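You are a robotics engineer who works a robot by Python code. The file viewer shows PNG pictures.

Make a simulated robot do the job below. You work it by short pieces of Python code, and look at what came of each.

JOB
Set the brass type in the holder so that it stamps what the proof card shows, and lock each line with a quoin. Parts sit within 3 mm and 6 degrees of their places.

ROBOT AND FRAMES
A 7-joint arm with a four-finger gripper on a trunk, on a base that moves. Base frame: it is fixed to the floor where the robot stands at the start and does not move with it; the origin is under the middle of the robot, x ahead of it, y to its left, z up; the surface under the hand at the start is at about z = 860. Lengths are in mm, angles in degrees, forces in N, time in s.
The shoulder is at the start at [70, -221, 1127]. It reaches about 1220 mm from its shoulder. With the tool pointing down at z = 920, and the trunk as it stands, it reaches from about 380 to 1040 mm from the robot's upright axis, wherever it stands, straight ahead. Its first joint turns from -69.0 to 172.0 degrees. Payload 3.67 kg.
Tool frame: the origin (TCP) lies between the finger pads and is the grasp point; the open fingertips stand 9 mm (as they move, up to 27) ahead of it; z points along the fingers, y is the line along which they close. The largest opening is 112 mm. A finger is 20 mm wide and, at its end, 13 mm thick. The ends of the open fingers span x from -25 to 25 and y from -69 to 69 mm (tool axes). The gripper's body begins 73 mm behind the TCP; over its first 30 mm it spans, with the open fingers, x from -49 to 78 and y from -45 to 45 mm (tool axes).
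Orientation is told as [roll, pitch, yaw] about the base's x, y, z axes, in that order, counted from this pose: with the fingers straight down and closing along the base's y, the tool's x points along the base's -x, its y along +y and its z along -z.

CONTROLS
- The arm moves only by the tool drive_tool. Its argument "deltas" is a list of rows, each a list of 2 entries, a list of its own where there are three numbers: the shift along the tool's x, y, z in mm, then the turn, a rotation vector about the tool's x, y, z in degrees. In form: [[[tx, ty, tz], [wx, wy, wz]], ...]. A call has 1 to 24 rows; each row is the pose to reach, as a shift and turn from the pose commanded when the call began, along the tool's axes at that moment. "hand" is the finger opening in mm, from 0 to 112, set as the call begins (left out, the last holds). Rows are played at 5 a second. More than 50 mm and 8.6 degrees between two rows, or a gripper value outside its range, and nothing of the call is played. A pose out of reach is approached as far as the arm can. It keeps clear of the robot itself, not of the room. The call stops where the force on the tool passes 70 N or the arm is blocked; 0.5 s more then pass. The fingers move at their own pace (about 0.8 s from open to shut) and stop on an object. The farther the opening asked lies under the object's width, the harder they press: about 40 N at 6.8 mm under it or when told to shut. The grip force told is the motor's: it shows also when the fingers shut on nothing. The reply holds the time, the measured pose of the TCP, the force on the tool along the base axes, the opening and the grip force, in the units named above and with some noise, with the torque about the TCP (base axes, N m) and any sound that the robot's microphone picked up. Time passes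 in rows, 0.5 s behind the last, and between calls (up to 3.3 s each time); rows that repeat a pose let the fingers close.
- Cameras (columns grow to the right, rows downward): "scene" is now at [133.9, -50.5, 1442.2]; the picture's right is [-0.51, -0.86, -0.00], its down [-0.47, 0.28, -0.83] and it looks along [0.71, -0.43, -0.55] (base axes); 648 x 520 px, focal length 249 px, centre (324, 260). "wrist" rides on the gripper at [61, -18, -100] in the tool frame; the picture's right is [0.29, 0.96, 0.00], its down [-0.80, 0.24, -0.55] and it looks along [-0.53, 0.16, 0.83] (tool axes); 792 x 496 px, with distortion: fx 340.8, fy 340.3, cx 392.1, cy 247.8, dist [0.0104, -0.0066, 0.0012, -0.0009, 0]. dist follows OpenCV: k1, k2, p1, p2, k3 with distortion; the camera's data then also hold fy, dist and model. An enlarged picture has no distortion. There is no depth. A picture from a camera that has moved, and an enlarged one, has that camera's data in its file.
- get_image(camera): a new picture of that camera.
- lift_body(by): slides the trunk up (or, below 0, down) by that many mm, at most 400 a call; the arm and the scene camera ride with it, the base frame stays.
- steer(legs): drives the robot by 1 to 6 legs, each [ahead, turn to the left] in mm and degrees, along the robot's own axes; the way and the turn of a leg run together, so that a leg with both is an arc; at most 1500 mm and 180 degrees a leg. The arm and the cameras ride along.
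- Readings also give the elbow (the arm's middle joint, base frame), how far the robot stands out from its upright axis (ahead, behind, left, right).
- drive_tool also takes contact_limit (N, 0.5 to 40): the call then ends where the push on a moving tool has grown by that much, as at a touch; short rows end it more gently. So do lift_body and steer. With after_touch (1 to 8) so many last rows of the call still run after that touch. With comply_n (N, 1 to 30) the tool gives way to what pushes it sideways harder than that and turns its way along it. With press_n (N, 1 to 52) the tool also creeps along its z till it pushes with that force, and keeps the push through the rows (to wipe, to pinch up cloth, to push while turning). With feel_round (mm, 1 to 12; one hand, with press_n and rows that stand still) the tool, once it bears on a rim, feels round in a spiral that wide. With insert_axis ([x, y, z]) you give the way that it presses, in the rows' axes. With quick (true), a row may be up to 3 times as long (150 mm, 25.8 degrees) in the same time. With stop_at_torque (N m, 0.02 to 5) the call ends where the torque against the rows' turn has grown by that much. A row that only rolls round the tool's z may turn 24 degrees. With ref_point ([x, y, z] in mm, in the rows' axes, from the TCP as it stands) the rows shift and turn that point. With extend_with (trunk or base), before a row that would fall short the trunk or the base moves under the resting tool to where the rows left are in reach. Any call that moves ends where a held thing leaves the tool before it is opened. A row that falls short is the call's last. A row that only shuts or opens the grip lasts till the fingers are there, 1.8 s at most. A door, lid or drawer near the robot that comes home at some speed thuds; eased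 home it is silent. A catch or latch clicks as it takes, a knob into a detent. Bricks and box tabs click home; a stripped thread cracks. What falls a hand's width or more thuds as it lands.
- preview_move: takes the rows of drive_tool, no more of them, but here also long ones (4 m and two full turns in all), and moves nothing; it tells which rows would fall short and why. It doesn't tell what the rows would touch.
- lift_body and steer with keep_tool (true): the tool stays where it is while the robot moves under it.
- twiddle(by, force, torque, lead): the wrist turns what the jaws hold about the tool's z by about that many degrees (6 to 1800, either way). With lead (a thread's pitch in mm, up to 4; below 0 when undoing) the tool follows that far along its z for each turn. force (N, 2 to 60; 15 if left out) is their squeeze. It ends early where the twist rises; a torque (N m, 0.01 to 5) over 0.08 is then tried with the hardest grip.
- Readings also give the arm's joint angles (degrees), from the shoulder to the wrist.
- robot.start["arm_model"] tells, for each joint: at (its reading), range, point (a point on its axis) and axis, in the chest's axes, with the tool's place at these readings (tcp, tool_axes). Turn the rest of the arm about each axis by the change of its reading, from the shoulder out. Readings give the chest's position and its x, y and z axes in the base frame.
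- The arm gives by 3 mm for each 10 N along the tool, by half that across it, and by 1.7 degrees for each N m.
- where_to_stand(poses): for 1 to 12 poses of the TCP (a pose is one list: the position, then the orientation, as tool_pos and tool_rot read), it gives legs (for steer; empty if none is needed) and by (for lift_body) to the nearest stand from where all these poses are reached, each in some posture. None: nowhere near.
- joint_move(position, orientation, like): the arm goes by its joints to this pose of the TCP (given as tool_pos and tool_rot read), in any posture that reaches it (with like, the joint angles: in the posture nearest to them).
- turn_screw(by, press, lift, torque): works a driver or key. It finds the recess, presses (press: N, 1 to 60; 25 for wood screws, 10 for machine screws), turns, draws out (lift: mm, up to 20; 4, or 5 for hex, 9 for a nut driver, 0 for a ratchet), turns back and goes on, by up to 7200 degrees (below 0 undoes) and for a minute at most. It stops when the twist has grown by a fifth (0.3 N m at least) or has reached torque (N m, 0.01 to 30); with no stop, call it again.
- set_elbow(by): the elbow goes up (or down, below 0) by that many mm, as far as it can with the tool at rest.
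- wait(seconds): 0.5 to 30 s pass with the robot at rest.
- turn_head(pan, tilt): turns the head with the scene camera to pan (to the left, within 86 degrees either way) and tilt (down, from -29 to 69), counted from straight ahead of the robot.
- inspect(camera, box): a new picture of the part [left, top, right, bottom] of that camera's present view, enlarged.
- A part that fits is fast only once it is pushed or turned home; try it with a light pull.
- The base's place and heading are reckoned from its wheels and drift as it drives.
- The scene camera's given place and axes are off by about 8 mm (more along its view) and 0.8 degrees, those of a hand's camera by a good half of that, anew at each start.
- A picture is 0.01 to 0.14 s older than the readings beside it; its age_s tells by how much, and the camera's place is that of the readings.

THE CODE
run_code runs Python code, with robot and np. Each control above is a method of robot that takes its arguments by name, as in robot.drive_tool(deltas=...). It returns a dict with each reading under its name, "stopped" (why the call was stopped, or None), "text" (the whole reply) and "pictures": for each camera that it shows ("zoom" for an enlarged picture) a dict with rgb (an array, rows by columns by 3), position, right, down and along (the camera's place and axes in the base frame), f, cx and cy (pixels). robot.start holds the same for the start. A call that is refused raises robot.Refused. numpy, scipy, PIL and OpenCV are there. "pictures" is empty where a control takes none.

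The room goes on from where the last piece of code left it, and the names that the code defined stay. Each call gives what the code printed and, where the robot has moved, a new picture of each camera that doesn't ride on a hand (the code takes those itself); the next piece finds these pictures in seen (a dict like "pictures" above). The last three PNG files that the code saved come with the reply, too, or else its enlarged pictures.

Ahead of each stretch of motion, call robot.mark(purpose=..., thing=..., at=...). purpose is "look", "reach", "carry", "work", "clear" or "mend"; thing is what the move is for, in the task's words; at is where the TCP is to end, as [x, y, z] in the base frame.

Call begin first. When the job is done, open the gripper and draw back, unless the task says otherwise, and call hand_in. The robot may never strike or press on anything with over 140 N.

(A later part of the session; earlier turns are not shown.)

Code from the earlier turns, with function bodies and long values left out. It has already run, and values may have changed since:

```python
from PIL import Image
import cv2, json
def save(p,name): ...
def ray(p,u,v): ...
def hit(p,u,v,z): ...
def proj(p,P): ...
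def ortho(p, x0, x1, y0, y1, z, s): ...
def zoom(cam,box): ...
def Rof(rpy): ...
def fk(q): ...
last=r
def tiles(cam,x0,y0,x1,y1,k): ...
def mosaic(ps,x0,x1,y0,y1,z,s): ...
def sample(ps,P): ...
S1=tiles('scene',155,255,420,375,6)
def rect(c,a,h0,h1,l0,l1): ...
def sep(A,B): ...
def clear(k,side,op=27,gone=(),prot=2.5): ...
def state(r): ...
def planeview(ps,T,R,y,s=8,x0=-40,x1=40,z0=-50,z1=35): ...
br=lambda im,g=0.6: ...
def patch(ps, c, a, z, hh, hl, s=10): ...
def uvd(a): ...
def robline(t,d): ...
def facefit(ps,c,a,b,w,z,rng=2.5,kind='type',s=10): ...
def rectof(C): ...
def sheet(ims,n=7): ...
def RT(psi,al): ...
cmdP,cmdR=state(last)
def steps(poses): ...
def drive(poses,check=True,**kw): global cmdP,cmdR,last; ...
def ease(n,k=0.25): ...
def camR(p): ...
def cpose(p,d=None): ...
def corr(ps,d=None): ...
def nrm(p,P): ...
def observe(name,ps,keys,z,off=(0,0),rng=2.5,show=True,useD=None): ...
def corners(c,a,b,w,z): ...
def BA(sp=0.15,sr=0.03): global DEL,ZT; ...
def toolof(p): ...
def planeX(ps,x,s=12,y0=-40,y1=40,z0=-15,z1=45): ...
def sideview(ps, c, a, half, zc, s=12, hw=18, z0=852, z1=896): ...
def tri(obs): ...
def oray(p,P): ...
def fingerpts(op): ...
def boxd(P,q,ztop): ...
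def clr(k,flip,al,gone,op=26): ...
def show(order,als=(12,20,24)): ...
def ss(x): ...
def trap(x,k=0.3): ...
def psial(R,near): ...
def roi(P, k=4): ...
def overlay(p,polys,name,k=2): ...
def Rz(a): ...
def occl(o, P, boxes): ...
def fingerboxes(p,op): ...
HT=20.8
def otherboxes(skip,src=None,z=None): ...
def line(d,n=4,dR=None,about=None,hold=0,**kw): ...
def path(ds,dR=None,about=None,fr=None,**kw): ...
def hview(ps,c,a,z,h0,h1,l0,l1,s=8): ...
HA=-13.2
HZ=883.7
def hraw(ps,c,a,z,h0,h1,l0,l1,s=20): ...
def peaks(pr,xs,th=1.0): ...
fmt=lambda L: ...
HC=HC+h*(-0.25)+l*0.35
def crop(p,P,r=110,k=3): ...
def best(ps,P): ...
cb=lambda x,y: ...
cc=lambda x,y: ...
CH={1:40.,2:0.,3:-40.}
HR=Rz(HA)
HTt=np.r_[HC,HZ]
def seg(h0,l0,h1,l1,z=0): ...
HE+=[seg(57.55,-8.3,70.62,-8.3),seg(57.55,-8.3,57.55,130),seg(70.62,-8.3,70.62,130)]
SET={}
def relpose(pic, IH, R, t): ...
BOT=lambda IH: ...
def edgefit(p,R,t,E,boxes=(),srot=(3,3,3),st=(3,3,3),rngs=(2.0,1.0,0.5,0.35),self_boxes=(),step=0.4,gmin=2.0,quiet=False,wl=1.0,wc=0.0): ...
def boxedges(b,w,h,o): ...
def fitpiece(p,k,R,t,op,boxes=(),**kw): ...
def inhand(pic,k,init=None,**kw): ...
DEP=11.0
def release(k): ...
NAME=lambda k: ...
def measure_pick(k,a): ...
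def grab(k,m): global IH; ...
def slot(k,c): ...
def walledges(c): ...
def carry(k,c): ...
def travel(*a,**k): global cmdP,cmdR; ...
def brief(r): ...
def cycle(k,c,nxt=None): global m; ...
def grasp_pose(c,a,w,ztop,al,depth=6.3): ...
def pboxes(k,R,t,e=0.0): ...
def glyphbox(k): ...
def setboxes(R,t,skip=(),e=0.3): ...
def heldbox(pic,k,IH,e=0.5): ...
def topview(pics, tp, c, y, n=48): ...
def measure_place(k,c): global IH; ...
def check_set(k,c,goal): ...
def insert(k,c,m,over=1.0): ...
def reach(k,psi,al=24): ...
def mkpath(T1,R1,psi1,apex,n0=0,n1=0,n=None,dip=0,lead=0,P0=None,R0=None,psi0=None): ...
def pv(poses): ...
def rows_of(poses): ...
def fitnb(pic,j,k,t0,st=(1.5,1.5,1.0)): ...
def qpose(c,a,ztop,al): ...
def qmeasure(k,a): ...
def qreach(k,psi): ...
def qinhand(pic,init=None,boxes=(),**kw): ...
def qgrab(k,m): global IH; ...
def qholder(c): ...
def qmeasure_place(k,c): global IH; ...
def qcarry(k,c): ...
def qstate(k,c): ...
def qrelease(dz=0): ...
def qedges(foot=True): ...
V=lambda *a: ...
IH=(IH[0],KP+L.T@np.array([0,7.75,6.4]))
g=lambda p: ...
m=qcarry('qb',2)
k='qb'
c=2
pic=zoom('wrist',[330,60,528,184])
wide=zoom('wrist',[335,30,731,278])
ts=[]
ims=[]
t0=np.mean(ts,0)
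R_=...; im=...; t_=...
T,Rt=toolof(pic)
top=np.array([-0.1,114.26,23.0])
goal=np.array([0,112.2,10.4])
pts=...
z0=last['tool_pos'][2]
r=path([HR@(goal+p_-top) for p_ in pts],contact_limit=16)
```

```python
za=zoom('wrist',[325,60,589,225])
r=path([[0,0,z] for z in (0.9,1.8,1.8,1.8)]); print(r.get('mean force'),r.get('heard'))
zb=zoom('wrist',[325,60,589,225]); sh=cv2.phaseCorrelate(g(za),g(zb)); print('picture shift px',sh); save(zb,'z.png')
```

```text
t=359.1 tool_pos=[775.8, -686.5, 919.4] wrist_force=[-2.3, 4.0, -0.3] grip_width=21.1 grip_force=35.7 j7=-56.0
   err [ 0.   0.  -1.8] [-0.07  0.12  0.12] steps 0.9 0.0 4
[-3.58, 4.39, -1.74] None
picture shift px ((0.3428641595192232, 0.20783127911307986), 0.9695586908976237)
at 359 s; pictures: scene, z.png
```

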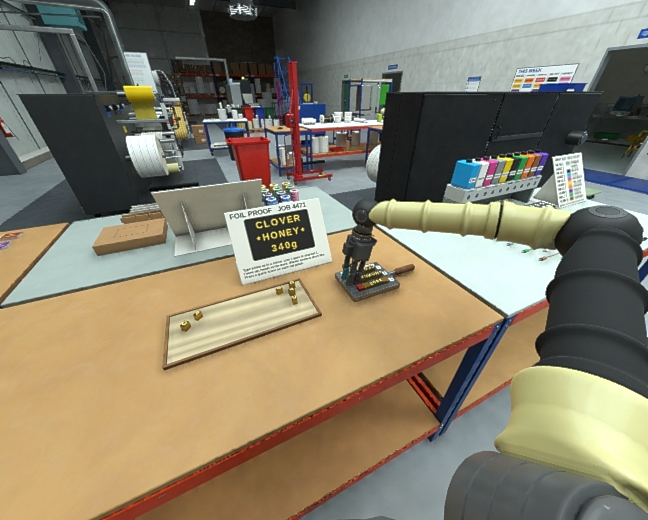

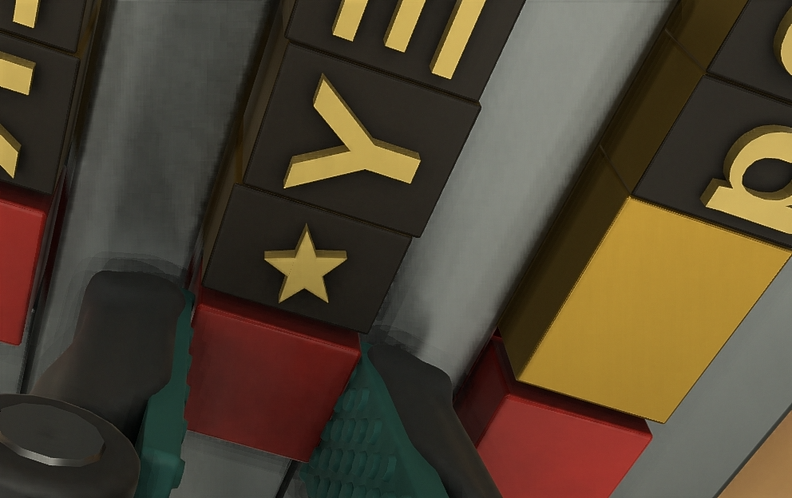

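```python
r=path([[-0.45,0.55,0.8]]*3); print(r.get('mean force'),r.get('heard'))
zb=zoom('wrist',[325,60,589,225]); sh=cv2.phaseCorrelate(g(za),g(zb)); print('picture shift px',sh)
if r.get('heard') is None and abs(sh[0][1])<1.5 and r['mean force'][2]<-2.5:
    r=qrelease(-2.0); print(r.get('heard'))
    P0=cmdP.copy(); P1=P0+np.array([5,-75,150]); R0_=cmdR.copy(); psi0=psial(cmdR,77)[0]
    robot.mark(purpose='clear',thing='holder',at=[float(x) for x in P1])
    n=9; poses=[]
    for i in range(1,n+1):
        s=float(trap(i/n)); hxy=float(trap((i-1.5)/(n-1.5))); poses.append((P0+np.r_[(P1-P0)[:2]*hxy,(P1-P0)[2]*s],RT(psi0,10*(1-hxy))))
    r=drive(poses)
    w9=robot.get_image(camera='wrist')['pictures']['wrist']; save(w9,'w.png')
    S9=tiles('scene',330,250,420,310,6); Image.fromarray(hview(S9,HC,HA,HZ+9.8,-85,90,-40,165,s=6)).save('o2.png')
```

```text
t=359.8 tool_pos=[775.6, -686.5, 919.4] wrist_force=[-0.5, 2.5, -4.2] grip_width=21.1 grip_force=35.7 j7=-56.0
   err [ 0.25 -0.55 -2.6 ] [-0.1   0.02  0.1 ] steps 1.1 0.0 3
[-0.91, 2.83, -3.88] None
picture shift px ((-0.30860380386084785, 0.17790126275662033), 0.9400967503865559)
t=361.0 tool_pos=[774.5, -686.3, 932.0] wrist_force=[0.7, 0.3, -0.8] grip_width=26.0 grip_force=0.2 j7=-56.0
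   err [-0.85 -0.35 -1.  ] [ 0.  -0.   0.1] steps 8.0 0.0 4
None
t=363.3 tool_pos=[780.4, -761.2, 1081.9] wrist_force=[0.3, 0.3, 0.3] grip_width=26.0 grip_force=0.2 j7=-60.3
   err [ 0.05 -0.25 -1.1 ] [-0.05 -0.19 -0.03] steps 27.8 1.9 9
at 363 s; pictures: scene, w.png, o2.png
```

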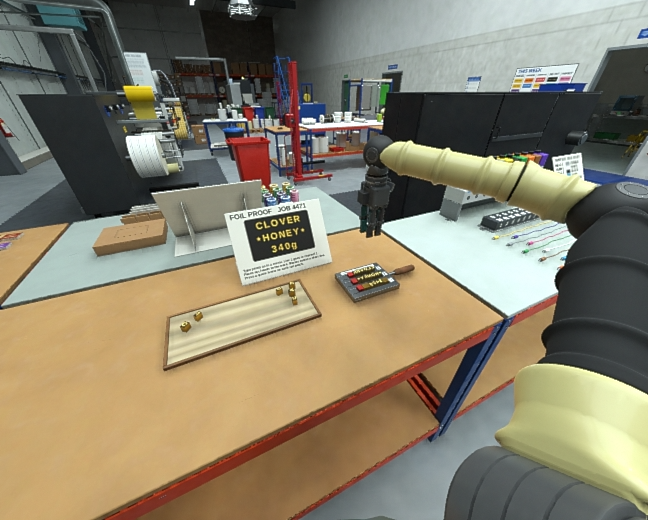

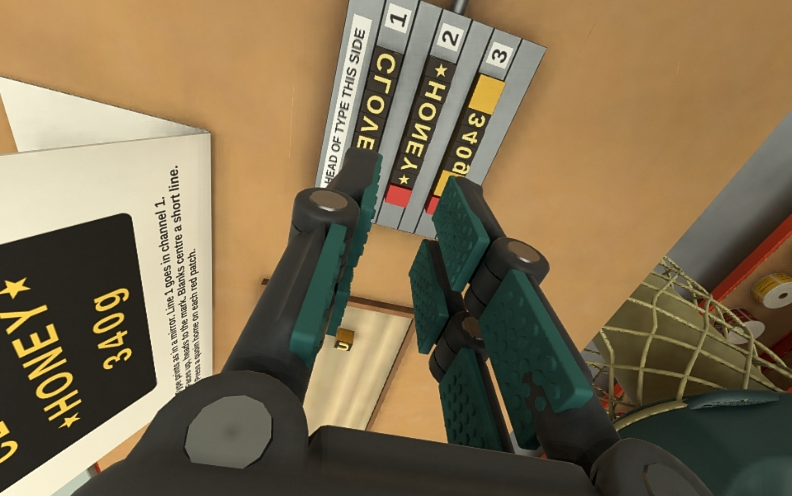

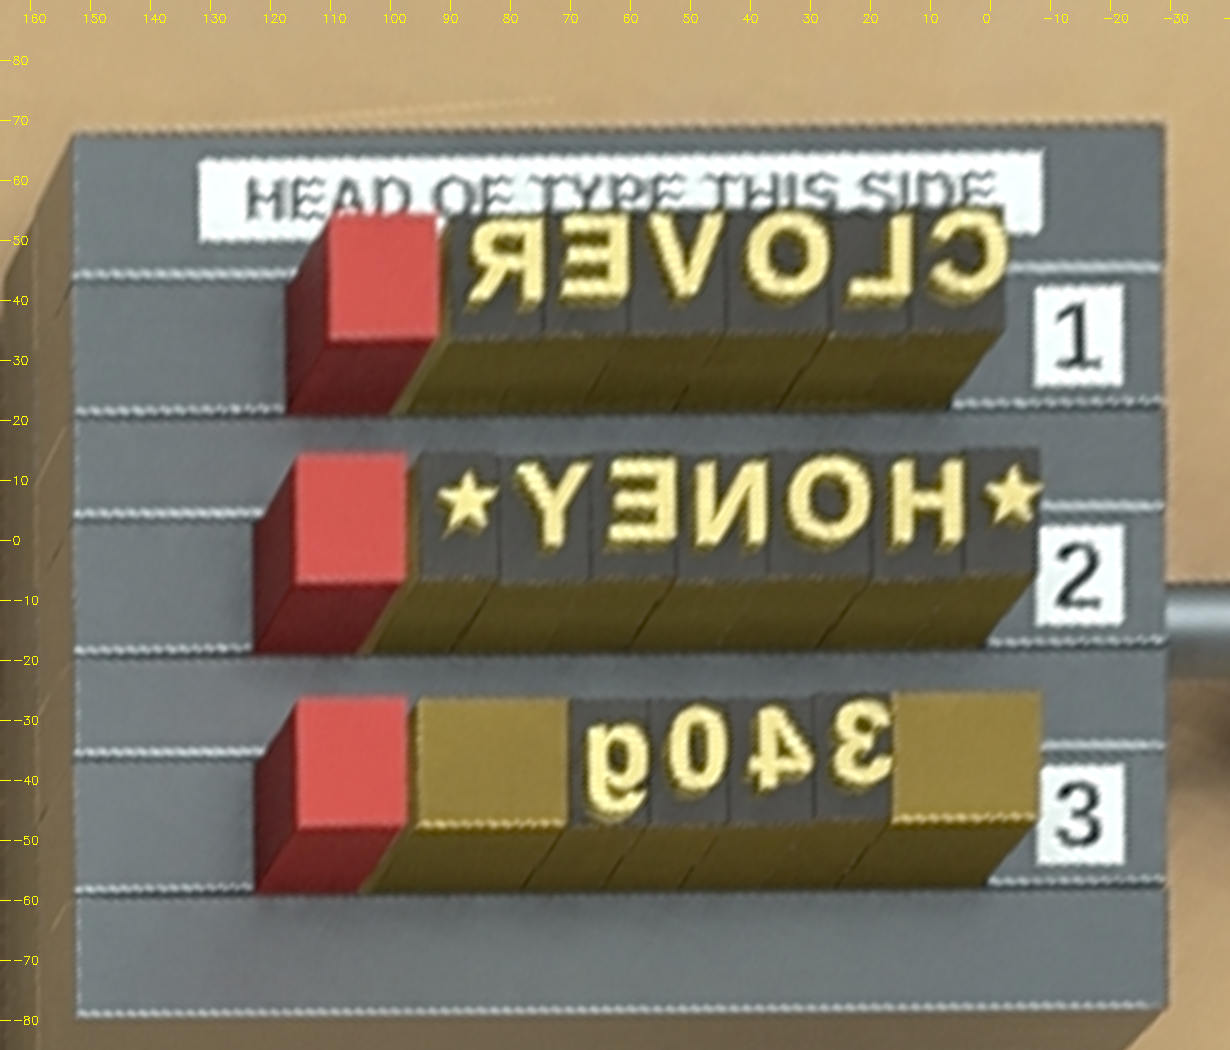

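```python
W9=tiles('wrist',310,0,560,240,5)
v=sample(corr(W9),np.stack(np.meshgrid(np.linspace(75,-75,750),np.linspace(-35,155,950),indexing='ij')+(np.full((750,950),HT-DEP),),-1)@HR.T+HTt)
Image.fromarray(br(v,0.8)).save('mirror.png')
S10=tiles('scene',155,270,335,375,6)
Image.fromarray(np.hstack([mosaic(S1,680,1050,-610,-90,888,1.5),mosaic(S10,680,1050,-610,-90,888,1.5)])).save('tray.png')
```

```text
at 363 s; pictures: mirror.png, tray.png
```

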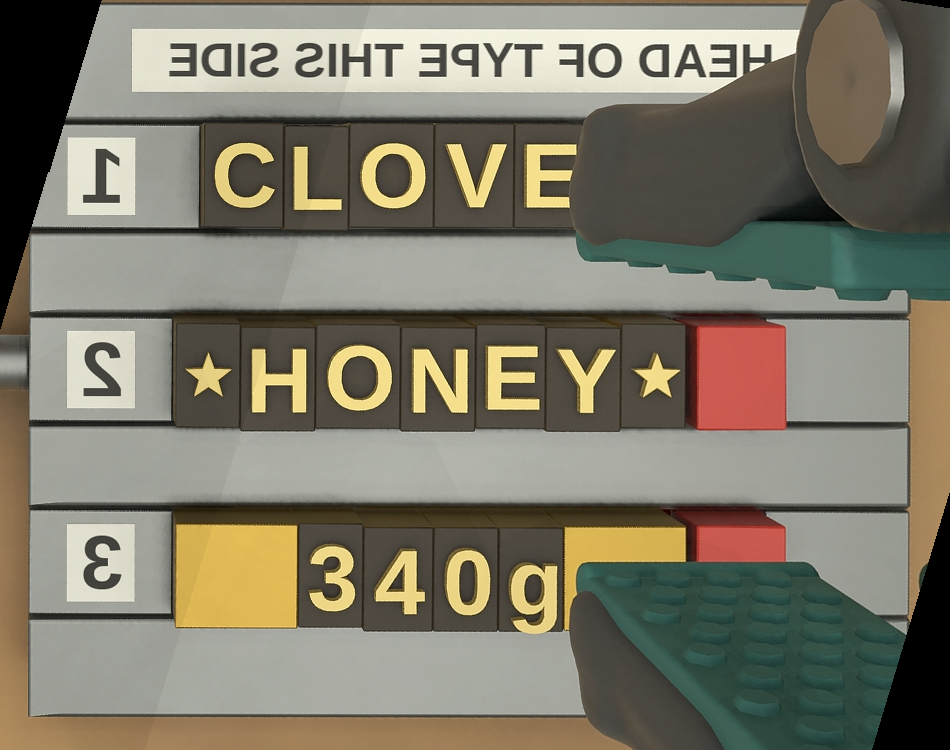

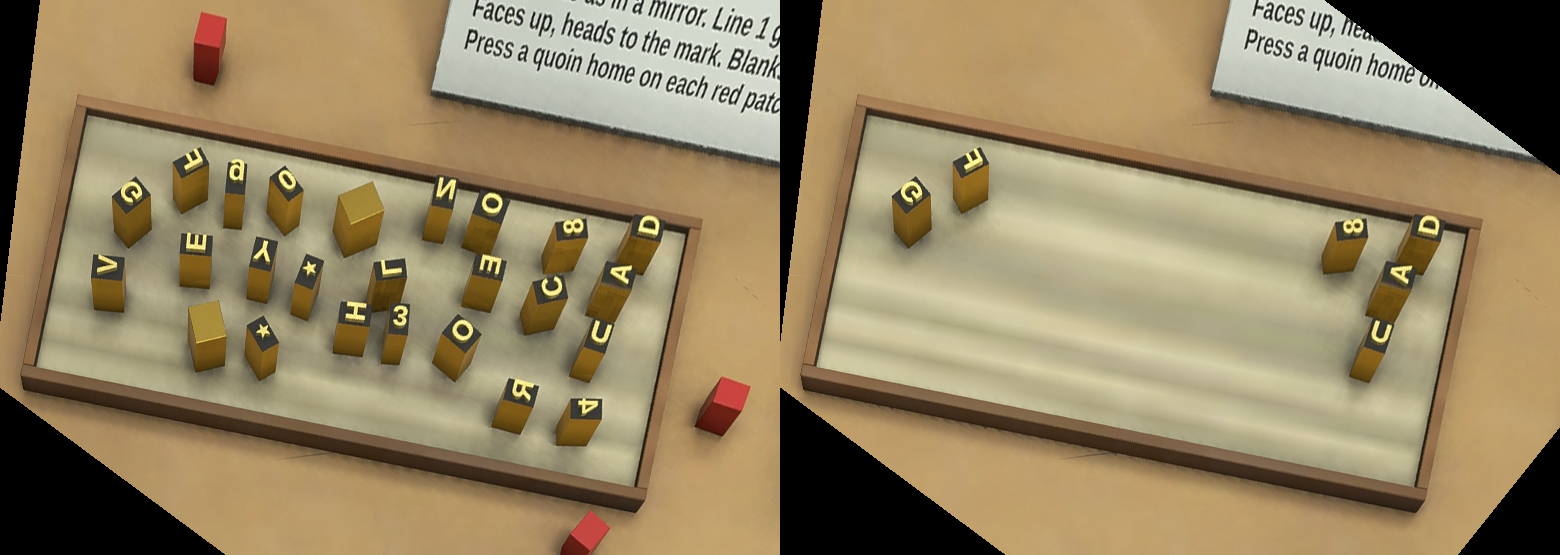

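Request:
hand_in()

```text
Handed in.
```

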